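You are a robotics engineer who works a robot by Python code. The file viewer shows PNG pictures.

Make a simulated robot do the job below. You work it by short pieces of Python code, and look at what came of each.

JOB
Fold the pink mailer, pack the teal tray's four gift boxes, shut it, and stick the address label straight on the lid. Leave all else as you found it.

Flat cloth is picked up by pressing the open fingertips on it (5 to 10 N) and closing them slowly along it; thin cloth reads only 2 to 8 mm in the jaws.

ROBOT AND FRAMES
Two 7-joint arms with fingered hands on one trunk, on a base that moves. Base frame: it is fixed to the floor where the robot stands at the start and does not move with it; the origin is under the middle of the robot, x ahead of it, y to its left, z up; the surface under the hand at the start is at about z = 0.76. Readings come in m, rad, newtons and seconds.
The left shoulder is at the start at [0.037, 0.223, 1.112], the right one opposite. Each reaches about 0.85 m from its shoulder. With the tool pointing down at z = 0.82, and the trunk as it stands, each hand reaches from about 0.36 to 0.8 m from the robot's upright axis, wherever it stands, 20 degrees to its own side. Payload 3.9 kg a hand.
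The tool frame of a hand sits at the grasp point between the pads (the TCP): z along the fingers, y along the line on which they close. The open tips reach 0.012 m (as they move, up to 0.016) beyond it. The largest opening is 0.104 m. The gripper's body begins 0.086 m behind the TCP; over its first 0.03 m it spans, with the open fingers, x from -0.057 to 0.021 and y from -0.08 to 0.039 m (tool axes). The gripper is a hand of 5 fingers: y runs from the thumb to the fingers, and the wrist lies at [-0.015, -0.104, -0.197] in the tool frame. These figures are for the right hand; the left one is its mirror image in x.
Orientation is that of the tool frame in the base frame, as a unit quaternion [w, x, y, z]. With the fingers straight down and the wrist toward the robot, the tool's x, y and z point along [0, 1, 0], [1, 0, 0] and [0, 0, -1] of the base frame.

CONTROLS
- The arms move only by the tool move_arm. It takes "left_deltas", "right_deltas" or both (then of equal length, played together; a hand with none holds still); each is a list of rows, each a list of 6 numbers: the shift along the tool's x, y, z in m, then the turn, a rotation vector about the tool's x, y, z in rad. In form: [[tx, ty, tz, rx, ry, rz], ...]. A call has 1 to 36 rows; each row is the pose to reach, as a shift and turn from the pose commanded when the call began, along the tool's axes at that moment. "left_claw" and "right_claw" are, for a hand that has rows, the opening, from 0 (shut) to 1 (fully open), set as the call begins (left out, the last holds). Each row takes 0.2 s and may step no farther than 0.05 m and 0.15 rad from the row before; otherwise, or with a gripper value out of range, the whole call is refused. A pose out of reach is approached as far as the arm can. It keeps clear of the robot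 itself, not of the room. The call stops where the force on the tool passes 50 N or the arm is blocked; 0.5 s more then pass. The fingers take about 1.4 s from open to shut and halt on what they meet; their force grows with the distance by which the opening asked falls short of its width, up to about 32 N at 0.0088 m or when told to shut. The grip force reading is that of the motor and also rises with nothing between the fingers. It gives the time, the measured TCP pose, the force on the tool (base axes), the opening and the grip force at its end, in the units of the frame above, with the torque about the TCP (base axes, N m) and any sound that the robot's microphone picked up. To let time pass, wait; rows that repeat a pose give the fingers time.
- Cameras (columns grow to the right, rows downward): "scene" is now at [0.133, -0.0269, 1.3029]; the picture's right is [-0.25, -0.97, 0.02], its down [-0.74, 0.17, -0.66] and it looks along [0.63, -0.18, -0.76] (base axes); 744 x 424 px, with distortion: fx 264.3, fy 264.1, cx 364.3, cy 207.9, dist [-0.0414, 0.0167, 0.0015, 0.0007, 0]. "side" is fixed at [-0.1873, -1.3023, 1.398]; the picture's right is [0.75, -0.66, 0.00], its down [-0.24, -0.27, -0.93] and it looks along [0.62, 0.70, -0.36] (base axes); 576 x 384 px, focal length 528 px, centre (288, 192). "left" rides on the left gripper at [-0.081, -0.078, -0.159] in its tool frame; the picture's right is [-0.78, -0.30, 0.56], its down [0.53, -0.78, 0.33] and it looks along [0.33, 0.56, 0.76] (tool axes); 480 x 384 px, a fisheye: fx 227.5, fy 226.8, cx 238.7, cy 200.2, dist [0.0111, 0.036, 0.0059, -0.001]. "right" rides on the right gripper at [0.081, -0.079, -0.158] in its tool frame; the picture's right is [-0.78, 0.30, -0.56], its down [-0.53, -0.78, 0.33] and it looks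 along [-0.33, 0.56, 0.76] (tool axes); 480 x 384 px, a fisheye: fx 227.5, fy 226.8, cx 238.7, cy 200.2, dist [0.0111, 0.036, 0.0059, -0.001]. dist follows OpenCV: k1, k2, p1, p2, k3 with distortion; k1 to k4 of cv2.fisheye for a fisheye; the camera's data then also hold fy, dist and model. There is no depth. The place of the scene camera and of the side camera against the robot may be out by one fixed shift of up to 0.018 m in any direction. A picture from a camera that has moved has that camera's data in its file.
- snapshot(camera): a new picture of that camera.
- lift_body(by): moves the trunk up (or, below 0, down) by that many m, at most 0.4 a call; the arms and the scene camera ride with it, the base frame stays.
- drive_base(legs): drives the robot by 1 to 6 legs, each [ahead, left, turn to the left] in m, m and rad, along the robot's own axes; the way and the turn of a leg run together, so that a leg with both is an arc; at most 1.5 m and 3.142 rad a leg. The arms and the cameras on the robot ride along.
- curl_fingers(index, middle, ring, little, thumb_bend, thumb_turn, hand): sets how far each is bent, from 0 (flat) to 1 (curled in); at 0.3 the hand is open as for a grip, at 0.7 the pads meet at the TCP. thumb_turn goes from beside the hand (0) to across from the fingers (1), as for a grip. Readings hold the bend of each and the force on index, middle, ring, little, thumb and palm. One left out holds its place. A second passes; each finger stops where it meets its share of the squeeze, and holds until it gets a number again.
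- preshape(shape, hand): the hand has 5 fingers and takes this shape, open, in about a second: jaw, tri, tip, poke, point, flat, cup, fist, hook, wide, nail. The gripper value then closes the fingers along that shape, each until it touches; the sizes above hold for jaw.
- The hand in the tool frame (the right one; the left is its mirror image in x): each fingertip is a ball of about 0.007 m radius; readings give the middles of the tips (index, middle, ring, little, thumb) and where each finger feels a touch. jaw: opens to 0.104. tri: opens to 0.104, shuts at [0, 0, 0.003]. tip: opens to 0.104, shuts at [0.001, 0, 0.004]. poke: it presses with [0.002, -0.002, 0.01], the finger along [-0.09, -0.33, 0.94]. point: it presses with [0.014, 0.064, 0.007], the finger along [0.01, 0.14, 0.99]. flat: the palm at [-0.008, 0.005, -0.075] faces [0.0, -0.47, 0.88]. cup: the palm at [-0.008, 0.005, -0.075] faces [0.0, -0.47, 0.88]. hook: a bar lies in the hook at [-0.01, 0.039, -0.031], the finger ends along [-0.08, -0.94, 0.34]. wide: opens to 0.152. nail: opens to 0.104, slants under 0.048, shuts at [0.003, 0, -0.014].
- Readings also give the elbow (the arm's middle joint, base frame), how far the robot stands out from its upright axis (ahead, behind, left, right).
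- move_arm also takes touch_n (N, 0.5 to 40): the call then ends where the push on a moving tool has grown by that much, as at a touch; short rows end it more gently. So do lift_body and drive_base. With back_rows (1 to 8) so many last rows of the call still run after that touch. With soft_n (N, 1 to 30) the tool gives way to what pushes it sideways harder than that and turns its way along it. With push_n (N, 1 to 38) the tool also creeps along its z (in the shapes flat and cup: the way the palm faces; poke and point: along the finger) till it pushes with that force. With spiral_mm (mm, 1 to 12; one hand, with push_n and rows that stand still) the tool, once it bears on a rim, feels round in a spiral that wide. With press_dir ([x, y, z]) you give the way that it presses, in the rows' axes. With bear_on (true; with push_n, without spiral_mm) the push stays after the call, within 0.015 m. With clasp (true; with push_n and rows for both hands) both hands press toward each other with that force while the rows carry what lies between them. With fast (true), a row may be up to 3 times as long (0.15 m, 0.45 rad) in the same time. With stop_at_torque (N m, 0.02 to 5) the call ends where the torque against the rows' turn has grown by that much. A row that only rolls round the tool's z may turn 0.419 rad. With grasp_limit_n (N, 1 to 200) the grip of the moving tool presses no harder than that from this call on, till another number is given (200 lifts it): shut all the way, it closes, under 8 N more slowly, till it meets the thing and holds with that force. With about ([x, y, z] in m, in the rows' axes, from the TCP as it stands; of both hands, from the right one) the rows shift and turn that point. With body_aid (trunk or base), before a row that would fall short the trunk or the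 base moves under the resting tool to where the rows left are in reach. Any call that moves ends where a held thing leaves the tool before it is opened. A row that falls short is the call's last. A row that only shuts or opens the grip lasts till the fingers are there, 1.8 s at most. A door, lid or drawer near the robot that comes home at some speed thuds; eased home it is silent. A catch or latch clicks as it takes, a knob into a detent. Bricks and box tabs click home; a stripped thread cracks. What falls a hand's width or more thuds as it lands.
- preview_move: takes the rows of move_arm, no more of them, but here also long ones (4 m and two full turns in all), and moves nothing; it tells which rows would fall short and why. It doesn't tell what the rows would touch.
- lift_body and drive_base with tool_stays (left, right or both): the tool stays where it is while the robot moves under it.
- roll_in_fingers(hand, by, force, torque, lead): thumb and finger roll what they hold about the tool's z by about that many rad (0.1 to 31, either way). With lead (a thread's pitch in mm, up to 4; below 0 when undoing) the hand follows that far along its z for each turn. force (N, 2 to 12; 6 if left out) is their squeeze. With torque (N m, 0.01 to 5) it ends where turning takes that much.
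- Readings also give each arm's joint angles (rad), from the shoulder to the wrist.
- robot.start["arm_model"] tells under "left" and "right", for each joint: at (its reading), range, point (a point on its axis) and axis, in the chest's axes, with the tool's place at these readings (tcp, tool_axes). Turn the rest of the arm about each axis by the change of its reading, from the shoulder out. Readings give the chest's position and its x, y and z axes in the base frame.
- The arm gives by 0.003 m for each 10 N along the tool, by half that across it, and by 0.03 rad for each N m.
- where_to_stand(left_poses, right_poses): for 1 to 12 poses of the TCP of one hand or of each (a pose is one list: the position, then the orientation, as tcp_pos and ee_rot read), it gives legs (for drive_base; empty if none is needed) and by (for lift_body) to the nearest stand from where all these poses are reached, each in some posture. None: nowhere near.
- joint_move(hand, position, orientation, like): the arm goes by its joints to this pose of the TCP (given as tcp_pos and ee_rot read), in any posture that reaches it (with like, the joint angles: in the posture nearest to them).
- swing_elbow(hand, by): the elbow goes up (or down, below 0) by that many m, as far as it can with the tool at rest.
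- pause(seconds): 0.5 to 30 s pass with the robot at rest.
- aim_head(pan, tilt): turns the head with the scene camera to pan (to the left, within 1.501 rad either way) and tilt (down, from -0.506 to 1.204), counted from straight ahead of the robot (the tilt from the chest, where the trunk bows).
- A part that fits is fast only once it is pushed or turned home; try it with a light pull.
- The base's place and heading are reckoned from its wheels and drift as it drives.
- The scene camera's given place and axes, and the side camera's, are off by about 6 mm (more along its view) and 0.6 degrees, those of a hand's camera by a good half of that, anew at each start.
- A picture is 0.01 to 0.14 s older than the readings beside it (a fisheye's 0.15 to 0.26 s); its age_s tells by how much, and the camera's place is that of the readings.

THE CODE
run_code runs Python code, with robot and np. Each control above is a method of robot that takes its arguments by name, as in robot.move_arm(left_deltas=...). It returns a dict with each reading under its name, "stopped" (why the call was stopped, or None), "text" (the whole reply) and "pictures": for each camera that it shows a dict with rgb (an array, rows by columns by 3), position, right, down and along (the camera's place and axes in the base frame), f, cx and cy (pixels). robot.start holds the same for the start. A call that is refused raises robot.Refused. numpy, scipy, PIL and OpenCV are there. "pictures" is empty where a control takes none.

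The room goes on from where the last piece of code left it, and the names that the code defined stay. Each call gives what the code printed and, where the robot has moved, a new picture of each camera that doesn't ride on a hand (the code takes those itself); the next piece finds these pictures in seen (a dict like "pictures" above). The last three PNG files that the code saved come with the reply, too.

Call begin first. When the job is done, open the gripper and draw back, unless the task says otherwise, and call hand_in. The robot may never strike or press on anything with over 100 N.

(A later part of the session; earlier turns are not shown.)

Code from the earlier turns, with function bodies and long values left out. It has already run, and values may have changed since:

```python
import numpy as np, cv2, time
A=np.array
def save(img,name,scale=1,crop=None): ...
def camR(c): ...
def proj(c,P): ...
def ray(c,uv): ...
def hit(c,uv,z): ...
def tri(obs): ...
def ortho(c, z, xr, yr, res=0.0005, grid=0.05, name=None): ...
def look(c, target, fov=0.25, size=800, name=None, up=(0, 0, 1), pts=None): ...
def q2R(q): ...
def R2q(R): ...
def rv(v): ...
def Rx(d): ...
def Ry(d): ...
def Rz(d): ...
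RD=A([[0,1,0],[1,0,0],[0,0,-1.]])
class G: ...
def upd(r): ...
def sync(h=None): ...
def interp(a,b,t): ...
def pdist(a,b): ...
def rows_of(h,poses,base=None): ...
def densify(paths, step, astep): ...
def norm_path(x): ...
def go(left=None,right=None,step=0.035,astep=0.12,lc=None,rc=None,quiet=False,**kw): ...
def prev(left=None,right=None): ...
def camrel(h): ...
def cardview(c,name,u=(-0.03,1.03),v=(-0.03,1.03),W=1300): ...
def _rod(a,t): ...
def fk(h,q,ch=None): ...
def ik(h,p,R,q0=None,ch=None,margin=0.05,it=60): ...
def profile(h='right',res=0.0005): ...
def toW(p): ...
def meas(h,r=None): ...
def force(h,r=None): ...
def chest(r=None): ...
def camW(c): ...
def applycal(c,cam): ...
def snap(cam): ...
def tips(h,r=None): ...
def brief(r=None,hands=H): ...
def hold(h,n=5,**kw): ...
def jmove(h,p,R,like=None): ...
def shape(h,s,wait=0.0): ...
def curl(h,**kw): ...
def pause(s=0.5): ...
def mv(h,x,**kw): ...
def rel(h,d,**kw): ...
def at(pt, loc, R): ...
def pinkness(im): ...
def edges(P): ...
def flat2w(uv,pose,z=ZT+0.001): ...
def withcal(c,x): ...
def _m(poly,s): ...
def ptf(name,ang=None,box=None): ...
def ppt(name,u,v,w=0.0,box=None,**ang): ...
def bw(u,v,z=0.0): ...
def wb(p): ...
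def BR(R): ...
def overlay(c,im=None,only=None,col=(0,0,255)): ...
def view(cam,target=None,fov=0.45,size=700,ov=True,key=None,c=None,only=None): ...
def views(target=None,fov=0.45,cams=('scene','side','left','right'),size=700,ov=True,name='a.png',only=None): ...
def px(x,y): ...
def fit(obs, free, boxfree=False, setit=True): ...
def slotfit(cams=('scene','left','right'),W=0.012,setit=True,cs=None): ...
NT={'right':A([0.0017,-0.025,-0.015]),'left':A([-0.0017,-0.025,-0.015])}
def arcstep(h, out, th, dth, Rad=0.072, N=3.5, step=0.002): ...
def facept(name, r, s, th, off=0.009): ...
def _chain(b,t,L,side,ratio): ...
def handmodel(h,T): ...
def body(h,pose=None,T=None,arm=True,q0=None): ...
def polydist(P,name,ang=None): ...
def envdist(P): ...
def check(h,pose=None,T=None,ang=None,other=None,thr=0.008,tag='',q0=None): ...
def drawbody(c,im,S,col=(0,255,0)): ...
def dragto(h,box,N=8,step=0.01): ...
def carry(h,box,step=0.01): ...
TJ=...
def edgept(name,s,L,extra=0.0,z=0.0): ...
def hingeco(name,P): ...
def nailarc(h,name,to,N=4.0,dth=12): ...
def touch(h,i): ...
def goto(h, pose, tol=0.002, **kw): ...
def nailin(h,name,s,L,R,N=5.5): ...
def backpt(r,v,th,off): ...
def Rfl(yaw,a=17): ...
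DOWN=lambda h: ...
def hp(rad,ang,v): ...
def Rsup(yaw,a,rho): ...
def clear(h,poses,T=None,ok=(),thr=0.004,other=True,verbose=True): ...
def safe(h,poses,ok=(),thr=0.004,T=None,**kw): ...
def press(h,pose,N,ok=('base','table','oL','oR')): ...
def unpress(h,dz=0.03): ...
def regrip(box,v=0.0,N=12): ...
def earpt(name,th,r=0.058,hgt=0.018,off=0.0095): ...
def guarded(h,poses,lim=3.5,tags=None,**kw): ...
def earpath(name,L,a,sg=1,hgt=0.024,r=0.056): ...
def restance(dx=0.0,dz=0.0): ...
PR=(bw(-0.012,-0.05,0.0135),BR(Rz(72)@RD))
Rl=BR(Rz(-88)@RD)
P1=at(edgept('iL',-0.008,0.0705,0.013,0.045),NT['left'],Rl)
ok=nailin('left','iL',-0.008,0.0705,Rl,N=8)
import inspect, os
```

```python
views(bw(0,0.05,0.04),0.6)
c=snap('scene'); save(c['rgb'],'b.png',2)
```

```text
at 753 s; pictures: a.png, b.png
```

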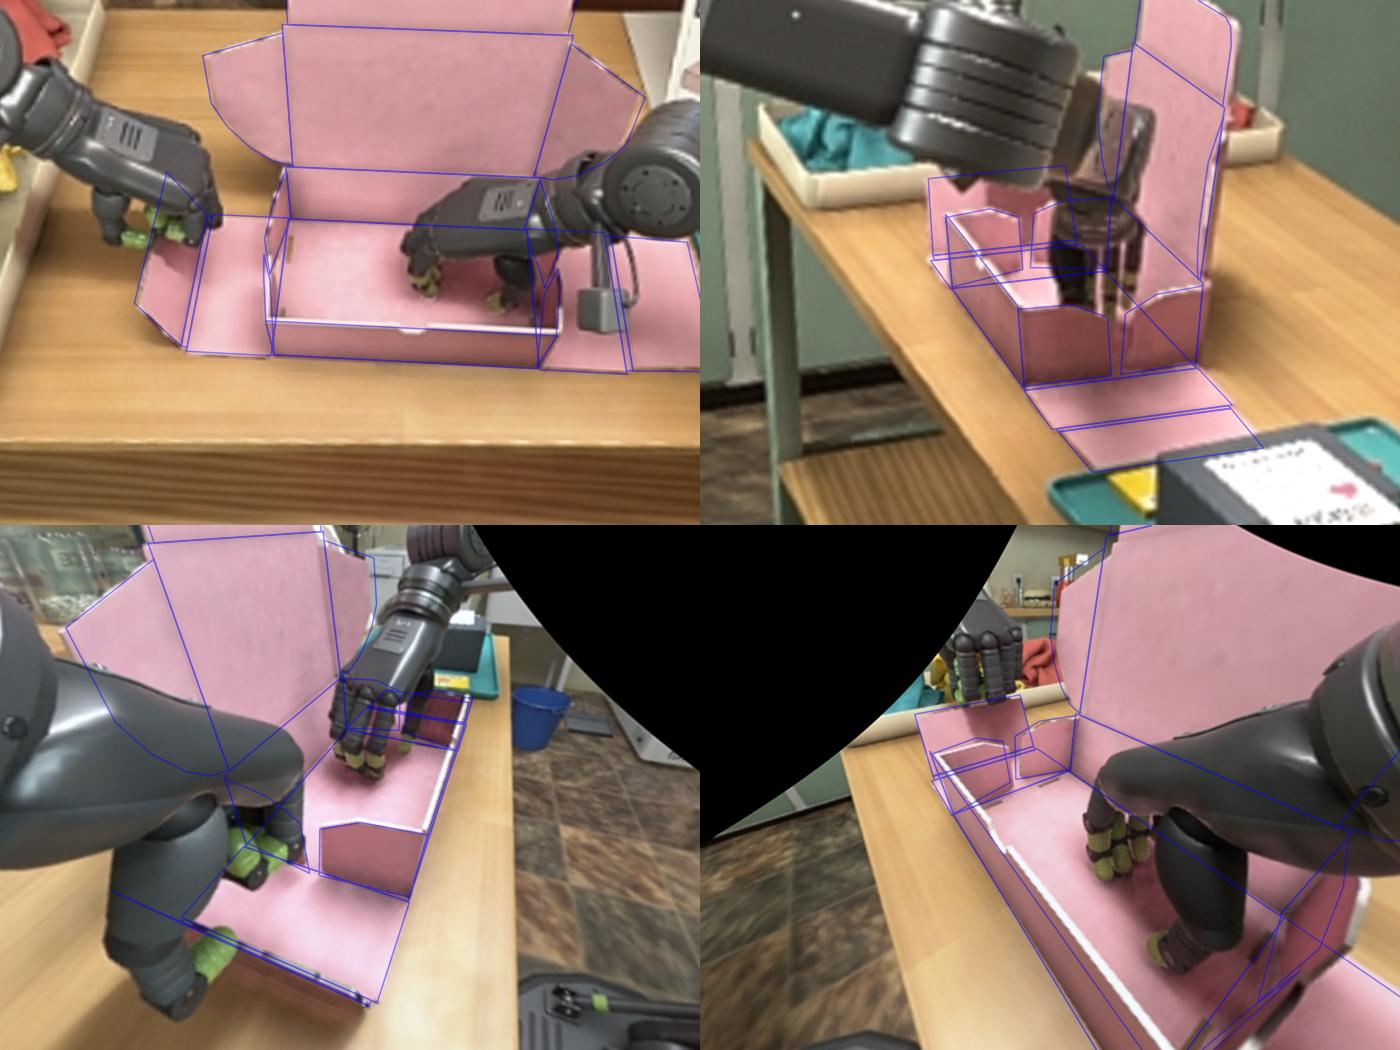

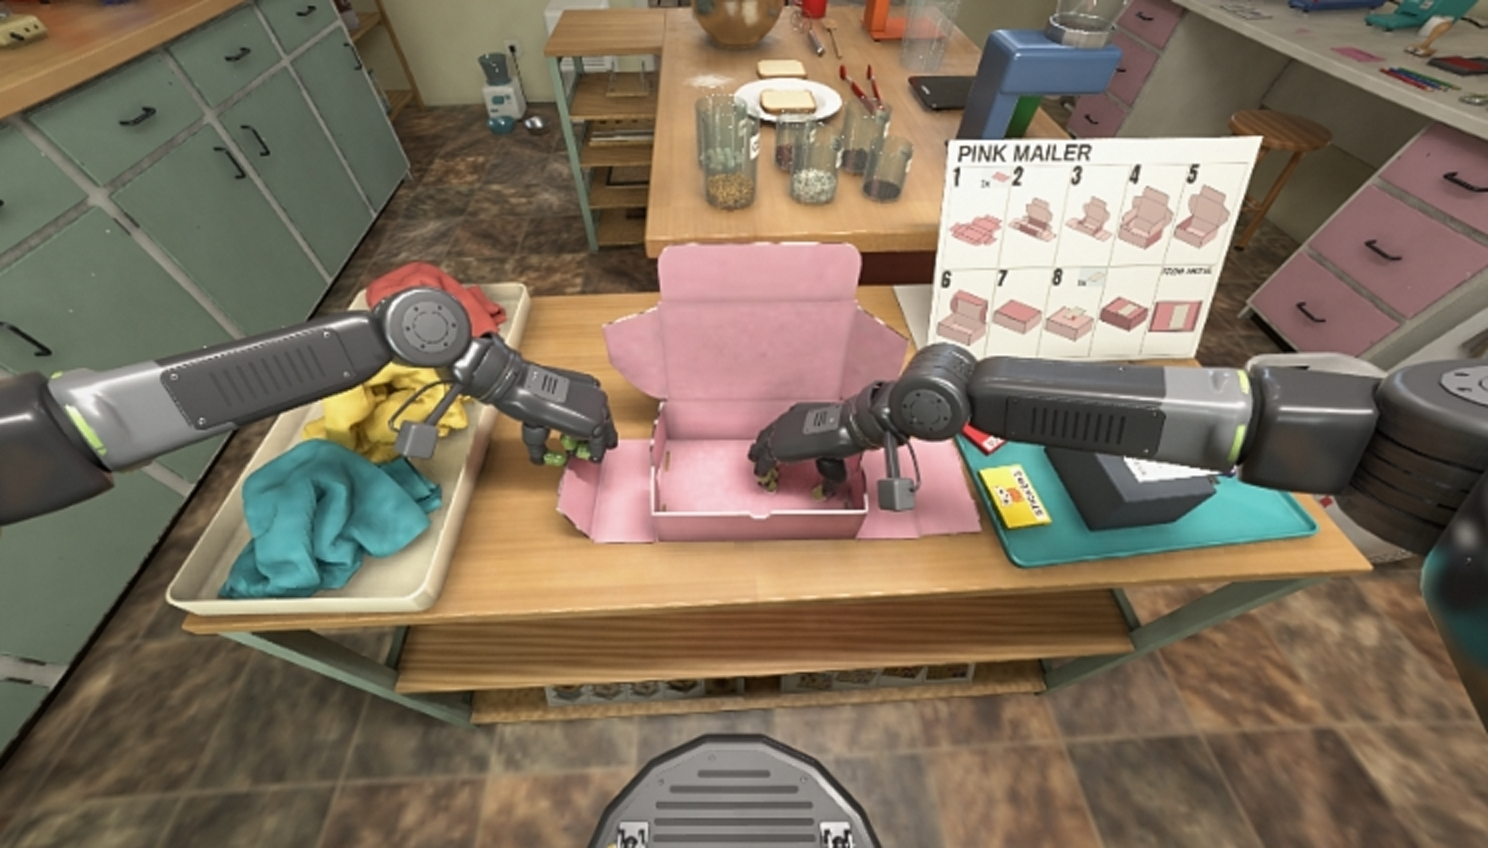

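```python
sync('left')
print(wb(tips('left')))
r=rel('left',BR(np.eye(3))@A([0,0.03,0.004]),step=0.005)
G.ang.update(sL=9,iL=9)
views(bw(0,0.17,0.03),0.4)
```

```text
[[-0.012   0.1979  0.1196]
 [ 0.0017  0.1982  0.1092]
 [ 0.0187  0.2019  0.1174]
 [ 0.0307  0.203   0.1228]
 [-0.0074  0.2192  0.0768]]
t=754.6 stopped=None
 left p=[0.4941 0.2024 0.8263] F=[-0.1 -0.  -0.1] w=0.0325 ff=[0.1, 0.0, 0.0, 0.1, 0.1, 0.1]
  right_still pressing with: 22 | right_touch: [[0.0098, 0.0302, 0.0115], [-0.0083, 0.0298, 0.0116], -, -, [0.0038, -0.0321, 0.011]]
at 755 s; pictures: scene, side, a.png
```

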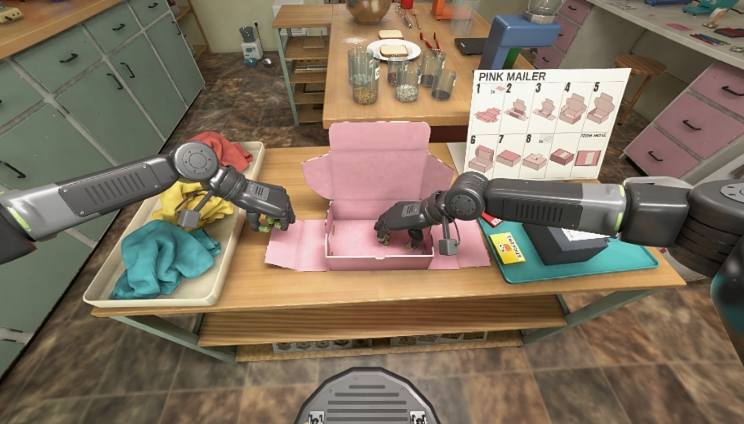

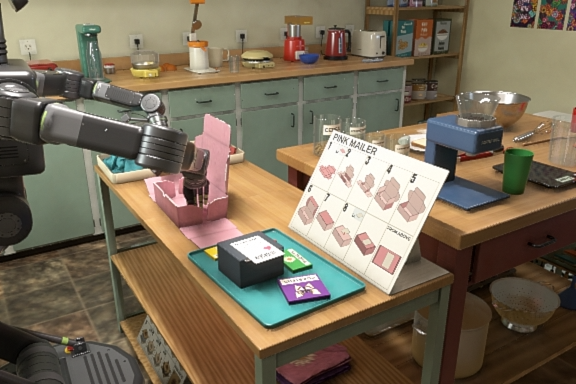

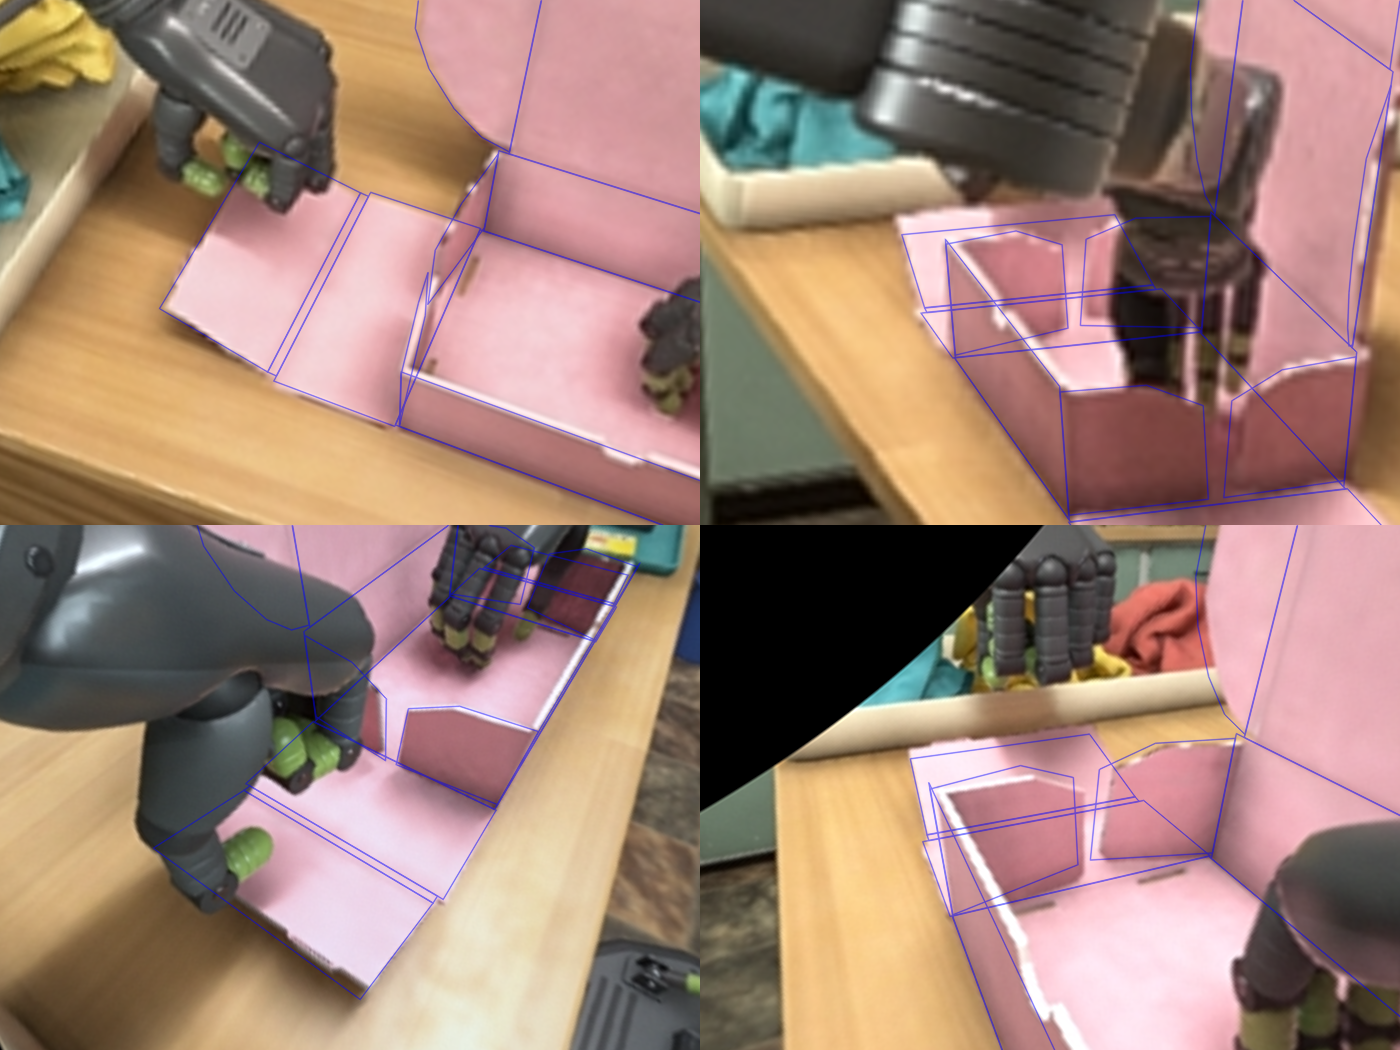

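```python
def setflap(n,a): G.ang['s'+n]=a/2; G.ang['i'+n]=a/2
fit([('iL',-0.066,0.2625,160,307),('iL',-0.066,0.2625,362,999),('iL',-0.066,0.2625,910,750),('iL',0.066,0.2625,1088,727)],['iL'])
setflap('L',G.ang['sL']+G.ang['iL']); print(G.ang)
print(wb(ppt('iL',0,0.2625)), wb(tips('left')))
S,N,_=body('left')
for s,n in zip(S,N):
    if n.startswith('thumb') or n.startswith('middle') : print(n,wb(s[:3]),round(s[3],4))
print(G.cmd['left'][1], G.r['left_bend'])
```

```text
fit {'iL': np.float64(12.0)} [ 0.5004 -0.0193  0.0035] res [ 0.1 -1.4 -0.5 -4.7 -0.5  4.2  1.8  2.8]
{'base': 0, 'F': 86, 'B': 86.5, 'lid': -3, 'tuck': 0.0, 'eFL': 81, 'eBL': 80, 'oL': 0.0, 'sL': 10.4848318647567, 'iL': 10.4848318647567, 'dL': 2, 'eFR': 81, 'eBR': 80, 'oR': 0.0, 'sR': 0.0, 'iR': 0.0, 'dR': 30}
[0.     0.2577 0.0272] [[-0.0118  0.2262  0.1242]
 [ 0.0019  0.2265  0.1138]
 [ 0.0189  0.2301  0.122 ]
 [ 0.0302  0.2309  0.1274]
 [-0.0071  0.2464  0.0807]]
middle1 [0.0064 0.1864 0.1525] 0.0095
middle1 [0.0061 0.186  0.1423] 0.0093
middle1 [0.0057 0.1857 0.1321] 0.0091
middle1 [0.0053 0.1853 0.1219] 0.0089
middle1 [0.005  0.1849 0.1117] 0.0087
middle1 [0.0046 0.1845 0.1015] 0.0085
middle2 [0.0046 0.1845 0.1015] 0.0085
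middle2 [0.0038 0.1947 0.1001] 0.0083
middle2 [0.0029 0.2049 0.0987] 0.008
middle2 [0.0021 0.2151 0.0973] 0.0078
middle3 [0.0021 0.2151 0.0973] 0.0078
middle3 [0.0021 0.2189 0.1028] 0.0078
middle3 [0.002  0.2227 0.1083] 0.0078
middle3 [0.0019 0.2265 0.1138] 0.0078
thumb1 [-0.0148  0.2529  0.1692] 0.0135
thumb1 [-0.0141  0.2584  0.1588] 0.0131
thumb1 [-0.0135  0.264   0.1485] 0.0128
thumb1 [-0.0129  0.2695  0.1382] 0.0124
thumb1 [-0.0123  0.2751  0.1278] 0.012
thumb2 [-0.0123  0.2751  0.1278] 0.0095
thumb2 [-0.0115  0.2746  0.1189] 0.0092
thumb2 [-0.0107  0.274   0.1099] 0.009
thumb2 [-0.0099  0.2735  0.101 ] 0.0088
thumb2 [-0.0092  0.273   0.092 ] 0.0085
thumb3 [-0.0092  0.273   0.092 ] 0.0085
thumb3 [-0.0085  0.2641  0.0883] 0.0084
thumb3 [-0.0078  0.2552  0.0845] 0.0083
thumb3 [-0.0071  0.2464  0.0807] 0.0082
[[ 0.9994  0.0357  0.0022]
 [ 0.0358 -0.9994 -0.0017]
 [ 0.0022  0.0018 -1.    ]] [1.0, 0.93, 0.95, 0.96, 0.48, 1.0]
at 755 s; pictures: none, as the robot has not moved
```

```python
def flappt(n,al,ph,r=0.06,u=0.0,off=0.009):
    s=1 if n=='L' else -1
    return ppt('i'+n,u,s*(0.189+r),-off,**{'o'+n:al,'s'+n:ph/2,'i'+n:ph/2})
def sideang(n,al,ph): return {'o'+n:al,'s'+n:ph/2,'i'+n:ph/2}
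RL=BR(Rz(-88)@RD)
pathA=[(0,21),(8,30),(16,38),(24,46),(35,49),(50,53),(65,58),(80,66),(88,76),(88,88)]
ob=body('right'); q=None
P0=at(bw(0,0.277,0.07),NT['left'],RL); P1=at(bw(0,0.277,0.0115),NT['left'],RL); P2=at(bw(0,0.249,0.0115),NT['left'],RL)
for P in (P0,P1,P2): q=check('left',P,other=ob,q0=q)
for al,ph in pathA:
    P=at(flappt('L',al,ph),NT['left'],RL); q=check('left',P,ang=sideang('L',al,ph),other=ob,tag=str((al,ph))+str(wb(flappt('L',al,ph))),q0=q)
print(G.r['left_fingertips'][4],NT['left'])
```

```text
left ik 0mm 0.00 [ 1.2  1.  -1.4  1.6  1.9 -1.1 -1.1]  other[middle1-middle1 200]
 left ik 0mm 0.00 [ 1.   0.9 -1.3  1.5  1.8 -1.1 -1.2]  table[thumb3 3] iL[middle2 -4,middle3 -4,ring2 1,ring3 1] other[middle1-middle1 198]
 left ik 0mm 0.00 [ 1.   0.8 -1.2  1.5  1.7 -1.1 -1.1]  table[thumb3 3] iL[thumb3 2,middle2 6,middle3 6] other[middle1-middle1 170]
(0, 21)[0.     0.2483 0.014 ] left ik 0mm 0.00 [ 0.9  0.8 -1.1  1.5  1.7 -1.1 -1.1]  table[thumb3 5] iL[thumb3 -0,thumb2 8] other[middle1-middle1 169]
(8, 30)[-0.      0.2413  0.0413] left ik 0mm 0.00 [ 1.   0.8 -1.1  1.5  1.7 -1.1 -1.1]  iL[thumb3 0] other[middle1-middle1 162]
(16, 38)[-0.      0.229   0.0651] left ik 0mm 0.00 [ 1.   0.8 -1.1  1.6  1.7 -1.2 -1. ]  iL[thumb3 -0] other[middle1-middle1 152]
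(24, 46)[0.     0.2119 0.0852] left ik 0mm 0.00 [ 1.   0.8 -1.1  1.6  1.7 -1.2 -0.9]  iL[thumb3 -0] other[middle1-middle1 141]
(35, 49)[0.     0.191  0.1034] left ik 0mm 0.00 [ 1.1  0.8 -1.1  1.6  1.7 -1.2 -0.8]  iL[thumb3 -0] other[middle1-middle1 128]
(50, 53)[0.     0.1577 0.1198] left ik 0mm 0.00 [ 1.1  0.7 -1.2  1.7  1.6 -1.2 -0.7]  iL[thumb3 -0] other[middle1-middle1 103]
(65, 58)[-0.      0.1205  0.1254] left ik 0mm 0.00 [ 1.2  0.6 -1.2  1.7  1.6 -1.2 -0.7]  iL[thumb3 -1] other[middle1-middle1 71]
(80, 66)[0.     0.0818 0.1173] left ik 0mm 0.00 [ 1.2  0.6 -1.2  1.6  1.6 -1.1 -0.6]  iL[thumb3 -1] other[middle1-middle1 35]
(88, 76)[-0.      0.0605  0.1028] left ik 0mm 0.00 [ 1.2  0.5 -1.3  1.6  1.5 -1.1 -0.6]  iL[thumb3 -1] other[middle1-middle1 10]
(88, 88)[-0.      0.0561  0.091 ] left ik 0mm 0.00 [ 1.2  0.5 -1.3  1.6  1.5 -1.1 -0.6]  iL[thumb3 -1] other[middle1-middle1 -2]
[-0.0007, -0.0246, -0.0145] [-0.0017 -0.025  -0.015 ]
at 755 s; pictures: none, as the robot has not moved
```

```python
RL=Rfl(-88,12)
q=None
P0=at(bw(0,0.273,0.07),NT['left'],RL); P1=at(bw(0,0.273,0.0115),NT['left'],RL); P2=at(bw(0,0.249,0.0115),NT['left'],RL)
for P in (P0,P1,P2): q=check('left',P,other=ob,q0=q)
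for al,ph in pathA[1:]:
    P=at(flappt('L',al,ph),NT['left'],RL); q=check('left',P,ang=sideang('L',al,ph),other=ob,tag=str((al,ph)),q0=q)
safe('left',P0)
ok=guarded('left',[at(bw(0,0.273,z),NT['left'],RL) for z in (0.04,0.02,0.012)],lim=2)
views(bw(0,0.22,0.03),0.3)
```

```text
left ik 0mm 0.00 [ 1.   1.  -1.2  1.5  2.1 -1.1 -1.3]  other[middle1-middle1 204]
 left ik 0mm 0.00 [ 0.8  0.9 -1.   1.4  2.  -1.1 -1.4]  table[thumb3 3] cloth[thumb1 15,thumb2 18] iL[middle2 2,middle3 2,ring2 5,ring3 5] other[middle1-middle1 199]
 left ik 0mm 0.00 [ 0.8  0.8 -0.9  1.4  1.9 -1.1 -1.3]  table[thumb3 3] iL[thumb3 3] other[middle1-middle1 175]
(8, 30) left ik 0mm 0.00 [ 0.8  0.8 -0.9  1.5  1.9 -1.2 -1.3]  iL[thumb3 0] other[middle1-middle1 168]
(16, 38) left ik 0mm 0.00 [ 0.8  0.8 -0.9  1.5  1.8 -1.2 -1.2]  iL[thumb3 -0] other[middle1-middle1 160]
(24, 46) left ik 0mm 0.00 [ 0.9  0.8 -0.9  1.6  1.8 -1.2 -1.1]  iL[thumb3 -0] other[middle1-middle1 150]
(35, 49) left ik 0mm 0.00 [ 0.9  0.8 -0.9  1.6  1.8 -1.2 -1. ]  iL[thumb3 -0] other[middle1-middle1 137]
(50, 53) left ik 0mm 0.00 [ 1.   0.7 -0.9  1.7  1.7 -1.2 -0.9]  iL[thumb3 -1] other[middle1-middle1 112]
(65, 58) left ik 0mm 0.00 [ 1.   0.7 -1.   1.7  1.7 -1.1 -0.8]  iL[thumb3 -1] other[middle1-middle1 82]
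(80, 66) left ik 0mm 0.00 [ 1.   0.6 -1.   1.6  1.6 -1.1 -0.8]  iL[thumb3 -1] other[middle1-middle1 48]
(88, 76) left ik 0mm 0.00 [ 1.   0.5 -1.1  1.6  1.6 -1.1 -0.7]  iL[thumb3 -1] other[middle1-middle1 23]
(88, 88) left ik 0mm 0.00 [ 1.   0.5 -1.1  1.6  1.6 -1.  -0.8]  iL[thumb3 -0,thumb2 7] other[middle1-middle1 11]
0 [0.1, 0.0, 0.0, 0.1, 0.0, 0.0] [ 0.2 -0.2  0.7] []
1 [0.0, 0.2, 0.0, 0.0, 0.0, 0.0] [-0.1 -0.2  0.3] []
2 [0.1, 0.3, 0.0, 0.0, 0.1, 0.0] [ 0.5 -0.2  0.8] []
at 759 s; pictures: scene, side, a.png
```

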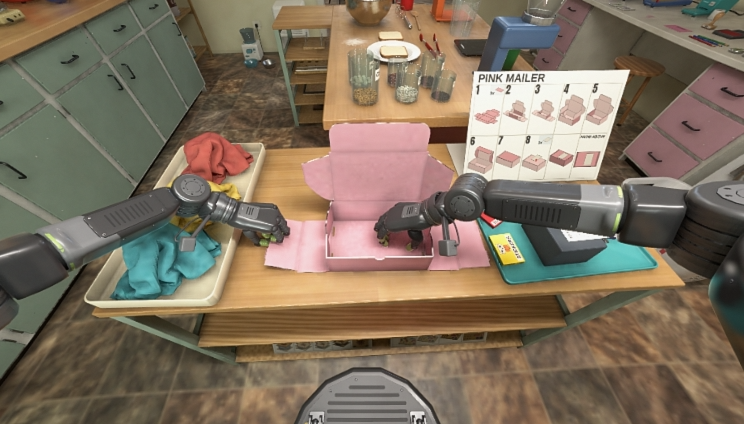

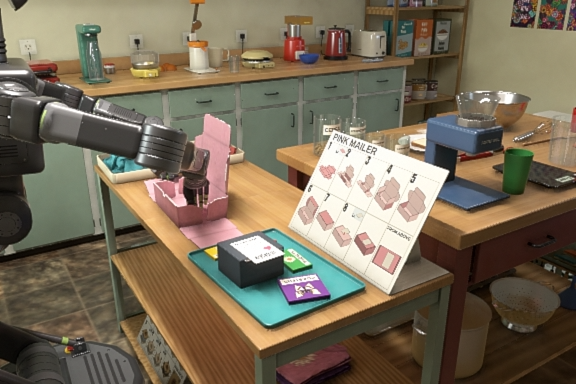

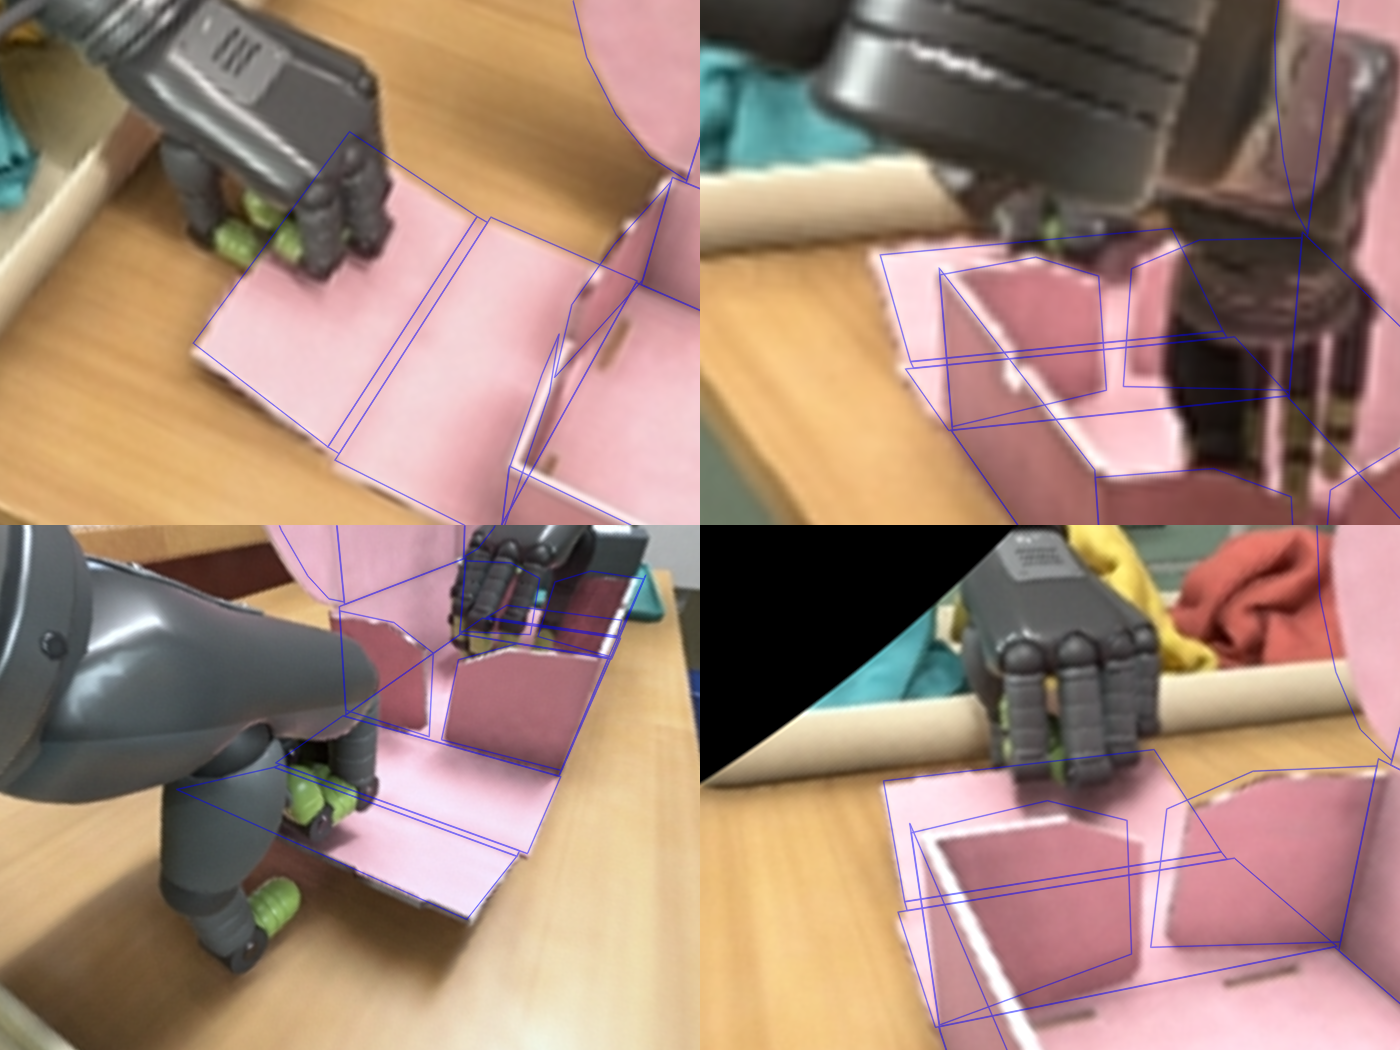

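```python
ok=guarded('left',[at(bw(0,v,0.012),NT['left'],RL) for v in (0.26,0.249)],lim=3)
if ok:
    ok=guarded('left',[at(flappt('L',al,ph),NT['left'],RL) for al,ph in pathA[1:6]],lim=6,tags=pathA[1:6],step=0.006)
    G.ang.update(sideang('L',50,53))
views(bw(0,0.14,0.06),0.35)
```

```text
0 [0.1, 0.0, 0.0, 0.0, 0.0, 0.1] [-0.1  0.6  0.2] []
1 [0.0, 0.0, 0.0, 0.0, 0.0, 0.0] [ 0.2 -0.2 -0.6] []
(8, 30) [0.0, 0.0, 0.0, 0.0, 0.5, 0.0] [ 1.  -0.9 -0.9] [[-0.0018, -0.0189, -0.0203]]
(16, 38) [0.0, 0.0, 0.1, 0.0, 0.8, 0.1] [-0.9 -0.2 -0.6] [[-0.0009, -0.0192, -0.0171]]
(24, 46) [0.0, 0.0, 0.0, 0.0, 0.9, 0.0] [ 0.2  1.2 -1.1] [[-0.0019, -0.0179, -0.0148]]
(35, 49) [0.0, 0.1, 0.0, 0.1, 1.2, 0.1] [-0.5  1.5 -0.3] [[-0.0008, -0.0194, -0.0118]]
(50, 53) [0.1, 0.1, 0.0, 0.0, 1.1, 0.1] [-0.1  1.6  0.2] [[0.0029, -0.02, -0.007]]
at 770 s; pictures: scene, side, a.png
```

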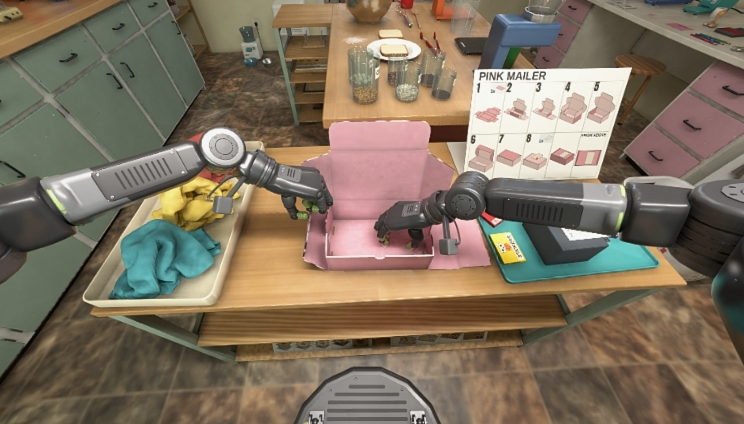

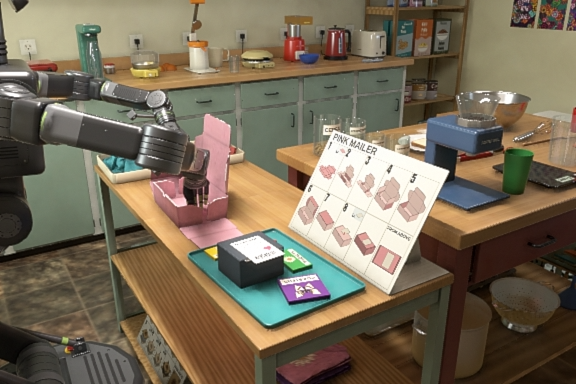

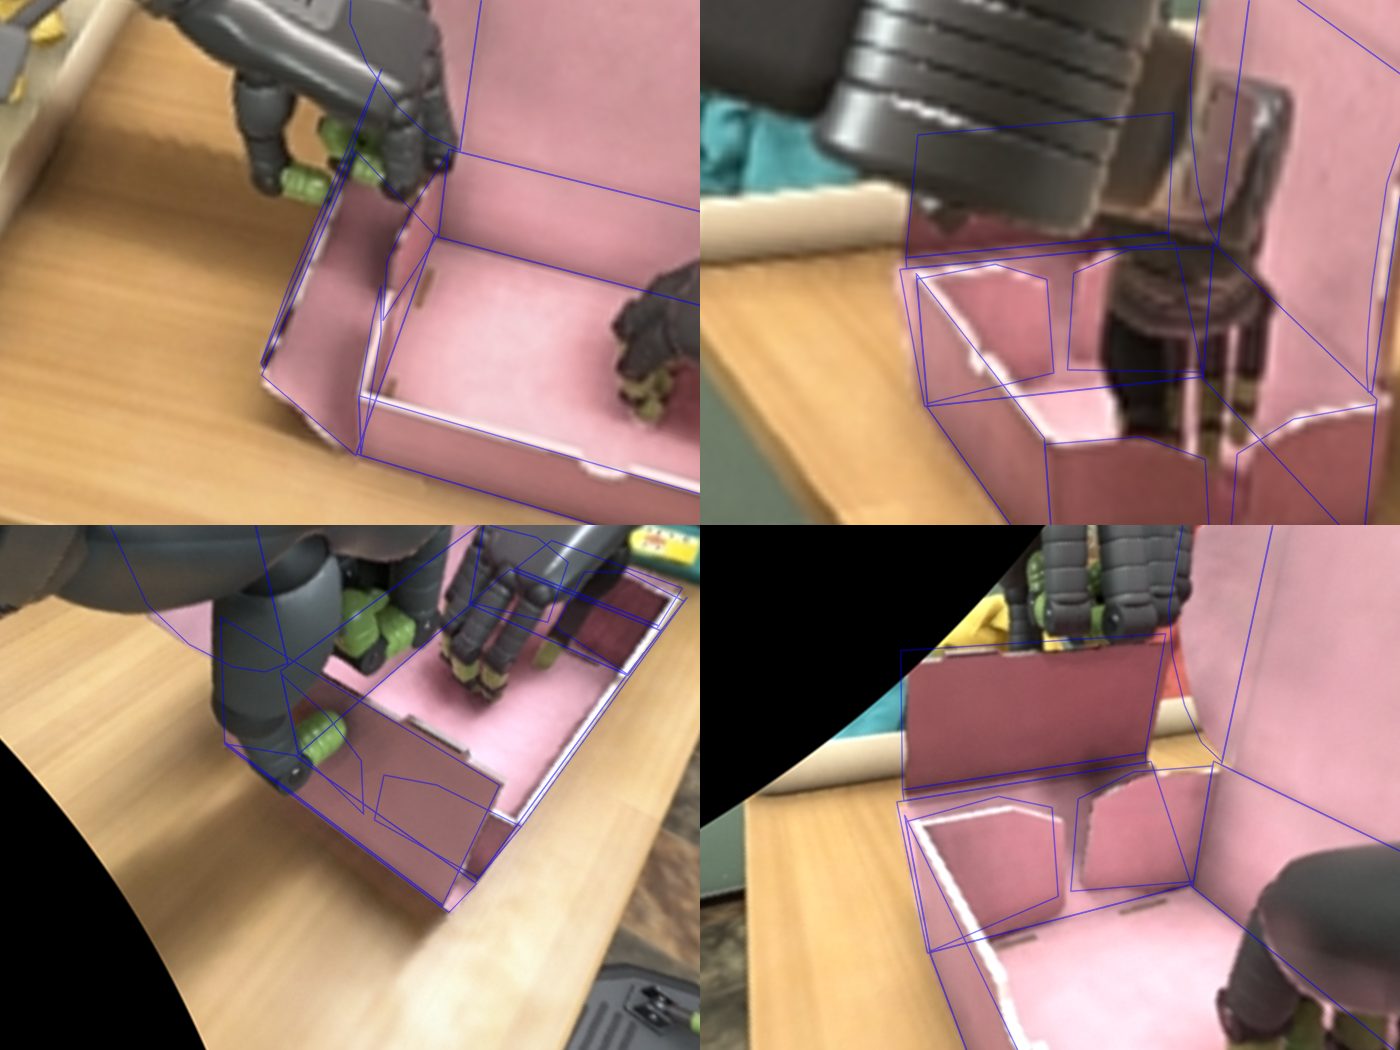

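```python
pa=[(65,58),(75,63),(83,69),(89,76)]
ok=guarded('left',[at(flappt('L',al,ph),NT['left'],RL) for al,ph in pa],lim=6,tags=pa,step=0.006)
G.ang.update(sideang('L',89,76)); G.ang.update(eFL=88,eBL=88)
views(bw(0,0.10,0.06),0.3)
```

```text
(65, 58) [0.0, 0.1, 0.0, 0.1, 1.0, 0.1] [0.2 1.  0. ] [[0.0032, -0.0201, -0.007]]
(75, 63) [0.0, 0.0, 0.0, 0.0, 1.0, 0.0] [ 0.5 -0.4  1.5] [[0.0031, -0.0197, -0.0066]]
(83, 69) [0.0, 0.0, 0.0, 0.0, 1.5, 0.0] [0.1 1.5 1.4] [[0.0027, -0.019, -0.0072]]
(89, 76) [0.1, 0.0, 0.0, 0.0, 1.6, 0.1] [0.  1.8 1.9] [[-0.0004, -0.0214, -0.0071]]
at 775 s; pictures: scene, side, a.png
```

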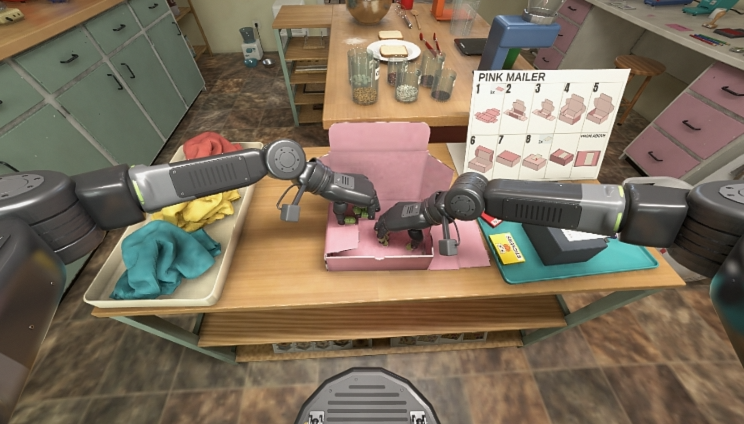

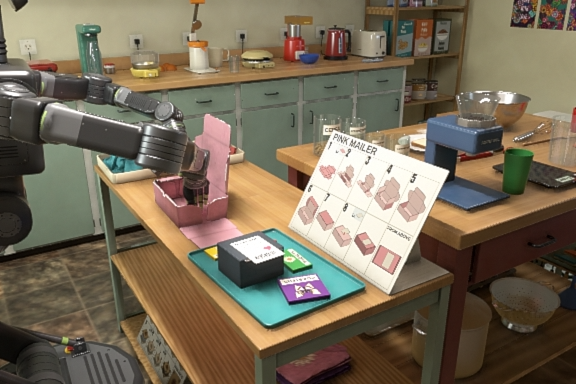

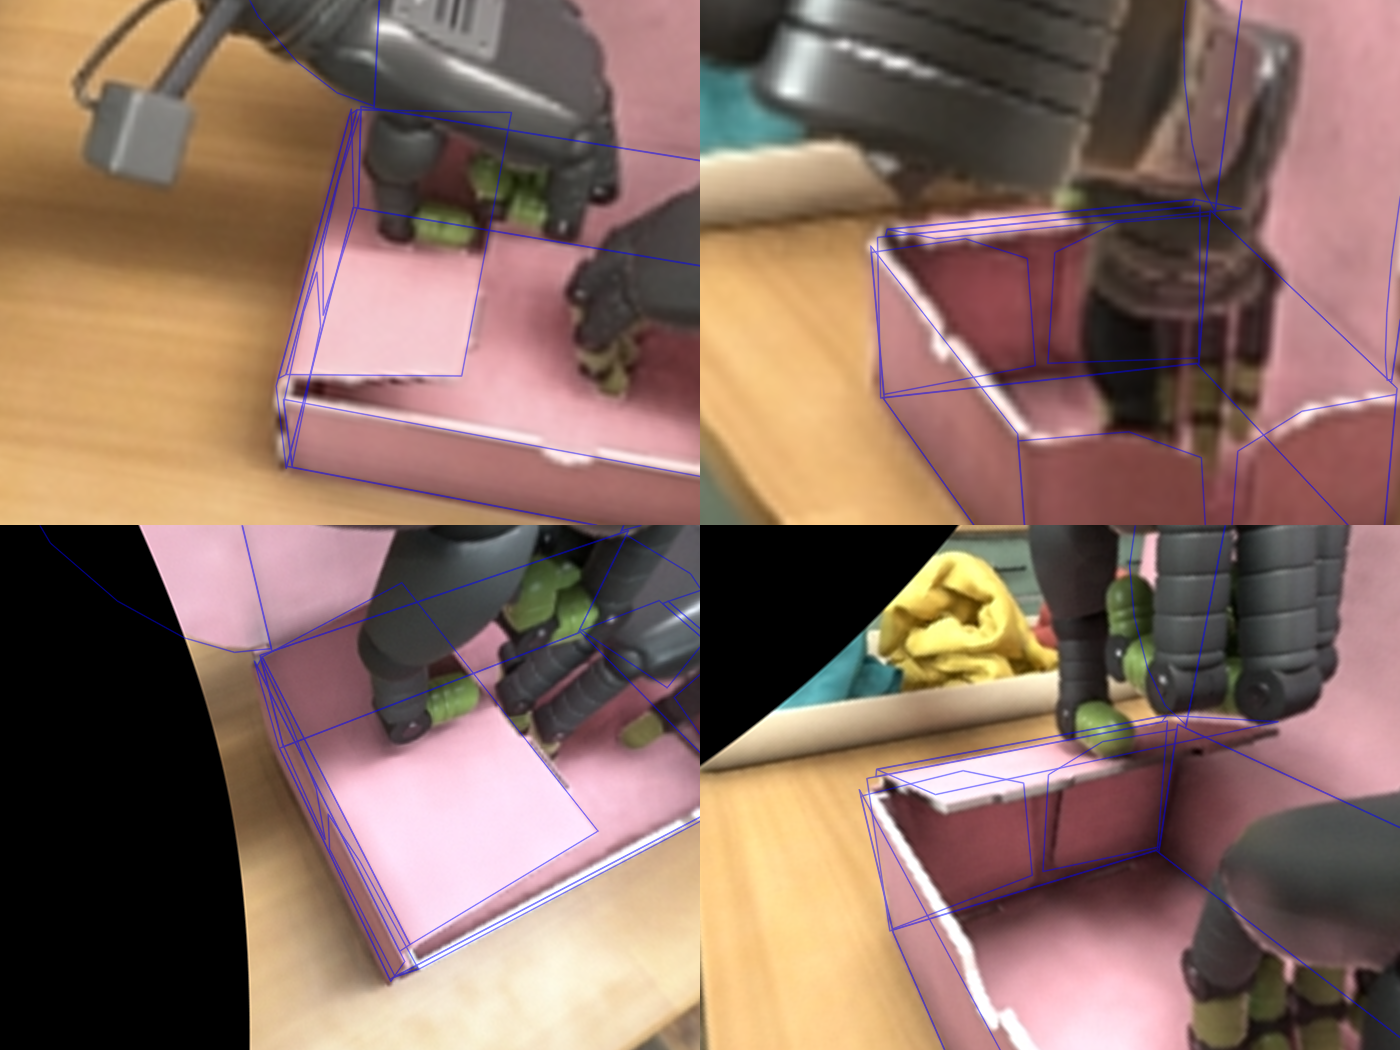

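```python
pa=[(89,84),(89,91)]
ok=guarded('left',[at(flappt('L',al,ph),NT['left'],RL) for al,ph in pa],lim=5,tags=pa,step=0.004)
pa=[(88,78),(80,67),(70,53),(60,42),(53,34),(45,28)]
ok=guarded('left',[at(flappt('L',al,ph),NT['left'],RL) for al,ph in pa],lim=5,tags=pa,step=0.008)
G.ang.update(sideang('L',53,34)); G.ang.update(eFL=81,eBL=80)
views(bw(0,0.13,0.06),0.35)
for w in (0.104,0.08,0.05,0.02,0.0): print(w,np.round(TJ['left'](w),4).tolist())
```

```text
(89, 84) [0.1, 0.0, 0.0, 0.1, 1.7, 0.0] [0.5 1.4 1.6] [[-0.0006, -0.0256, -0.0071]]
(89, 91) [0.0, 0.1, 0.0, 0.0, 2.5, 0.0] [-0.5  0.7  2.6] [[0.0013, -0.0488, -0.0122]]
(88, 78) [0.0, 0.1, 0.0, 0.0, 1.1, 0.0] [0.7 0.4 0.3] [[-0.0006, -0.024, -0.0067]]
(80, 67) [0.0, 0.0, 0.0, 0.0, 0.5, 0.0] [ 0.3 -0.1  0.9] [[0.0025, -0.0172, -0.0076]]
(70, 53) [0.0, 0.0, 0.1, 0.0, 0.1, 0.0] [0.2 0.5 0. ] []
(60, 42) [0.0, 0.0, 0.1, 0.0, 0.0, 0.0] [0.2 0.2 0.7] []
(53, 34) [0.1, 0.0, 0.0, 0.0, 0.1, 0.1] [ 0.6 -0.2 -0.1] []
(45, 28) [0.1, 1.3, 0.0, 0.0, 0.1, 0.1] [0.8 0.5 1.6] [[0.0123, 0.0267, -0.0215]]
0.104 [[-0.006, 0.059, 0.004], [0.011, 0.059, 0.004], [0.027, 0.06, 0.0], [0.043, 0.06, -0.013], [-0.0, -0.059, 0.003]]
0.08 [[-0.006, 0.047, 0.004], [0.011, 0.047, 0.004], [0.027, 0.048, 0.0], [0.043, 0.048, -0.013], [-0.0, -0.047, 0.003]]
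0.05 [[-0.006, 0.032, 0.004], [0.011, 0.032, 0.004], [0.027, 0.033, 0.0], [0.043, 0.033, -0.013], [-0.0, -0.032, 0.003]]
0.02 [[-0.006, 0.017, 0.004], [0.011, 0.017, 0.004], [0.027, 0.018, 0.0], [0.043, 0.018, -0.013], [-0.0, -0.017, 0.003]]
0.0 [[-0.006, 0.007, 0.004], [0.011, 0.007, 0.004], [0.027, 0.008, 0.0], [0.043, 0.008, -0.013], [-0.0, -0.007, 0.003]]
at 784 s; pictures: scene, side, a.png
```

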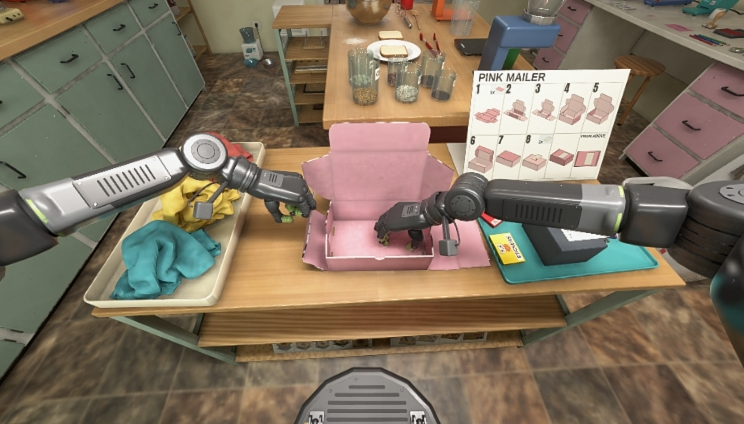

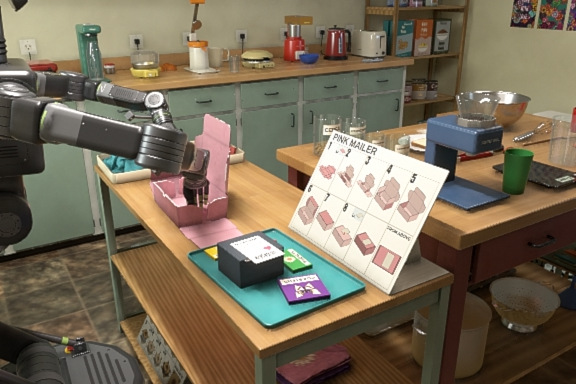

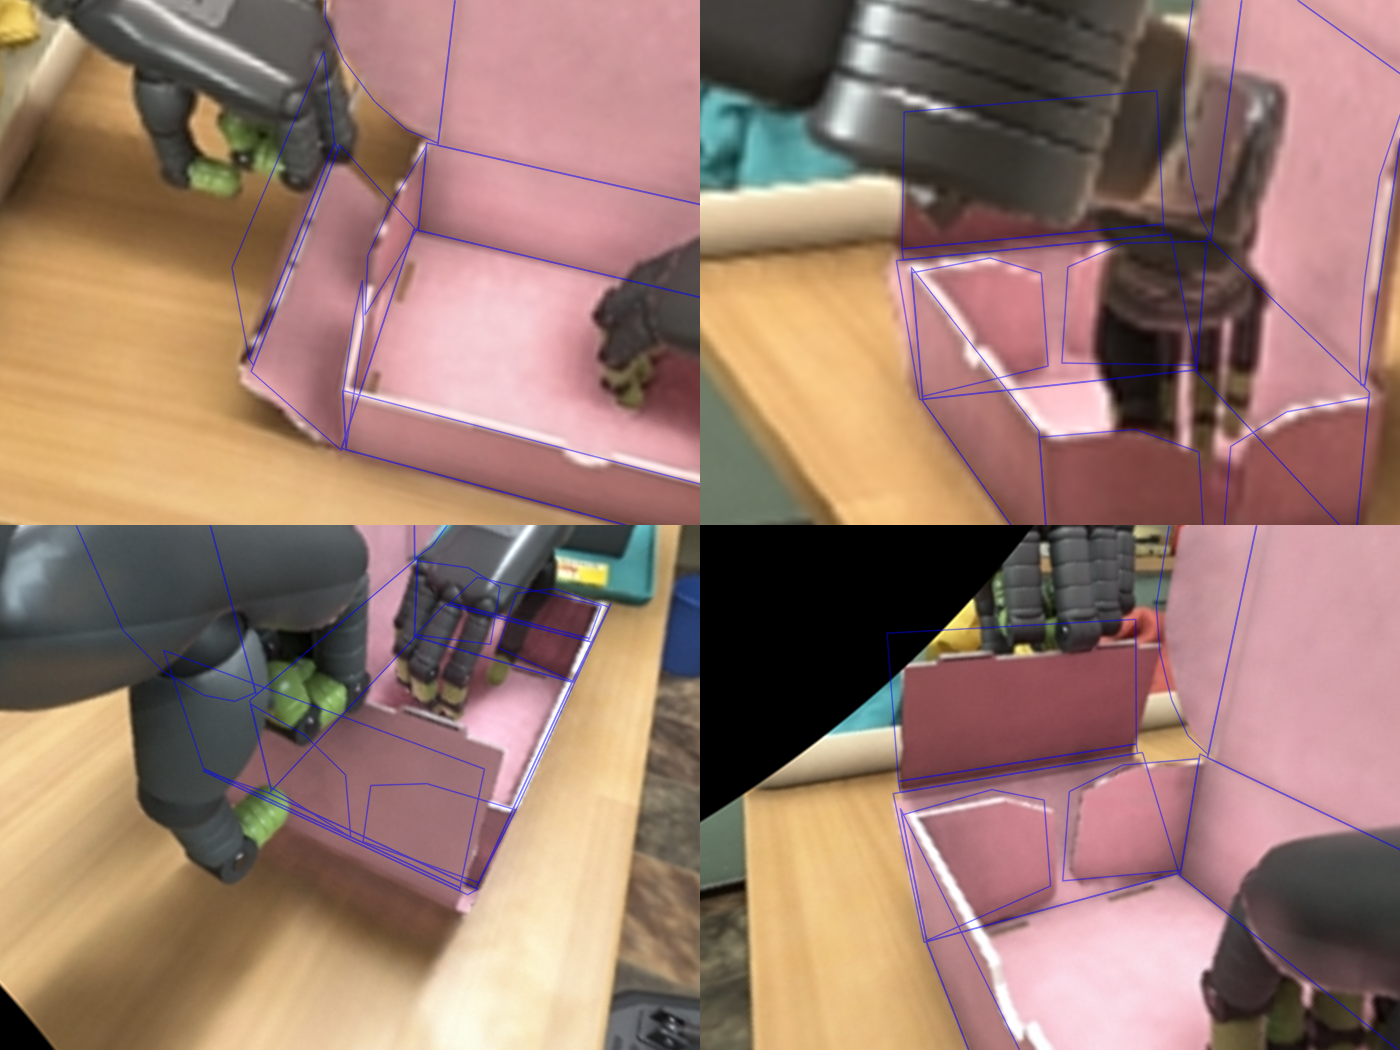

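```python
ok=guarded('left',[(G.cmd['left'][0]+A(d),G.cmd['left'][1]) for d in ([0,0,0.015],[0,0,0.03],[0,0.02,0.07])],lim=4,step=0.008)
G.ang.update(sideang('L',62,52))
views(bw(0,0.13,0.07),0.35)
```

```text
0 [0.1, 0.1, 0.0, 0.0, 0.0, 0.0] [-0.5  0.4 -0.2] []
1 [0.0, 0.0, 0.1, 0.0, 0.1, 0.1] [0.9 0.3 0.2] []
2 [0.0, 0.0, 0.0, 0.0, 0.0, 0.0] [ 1.1 -0.9 -0.9] []
at 787 s; pictures: scene, side, a.png
```

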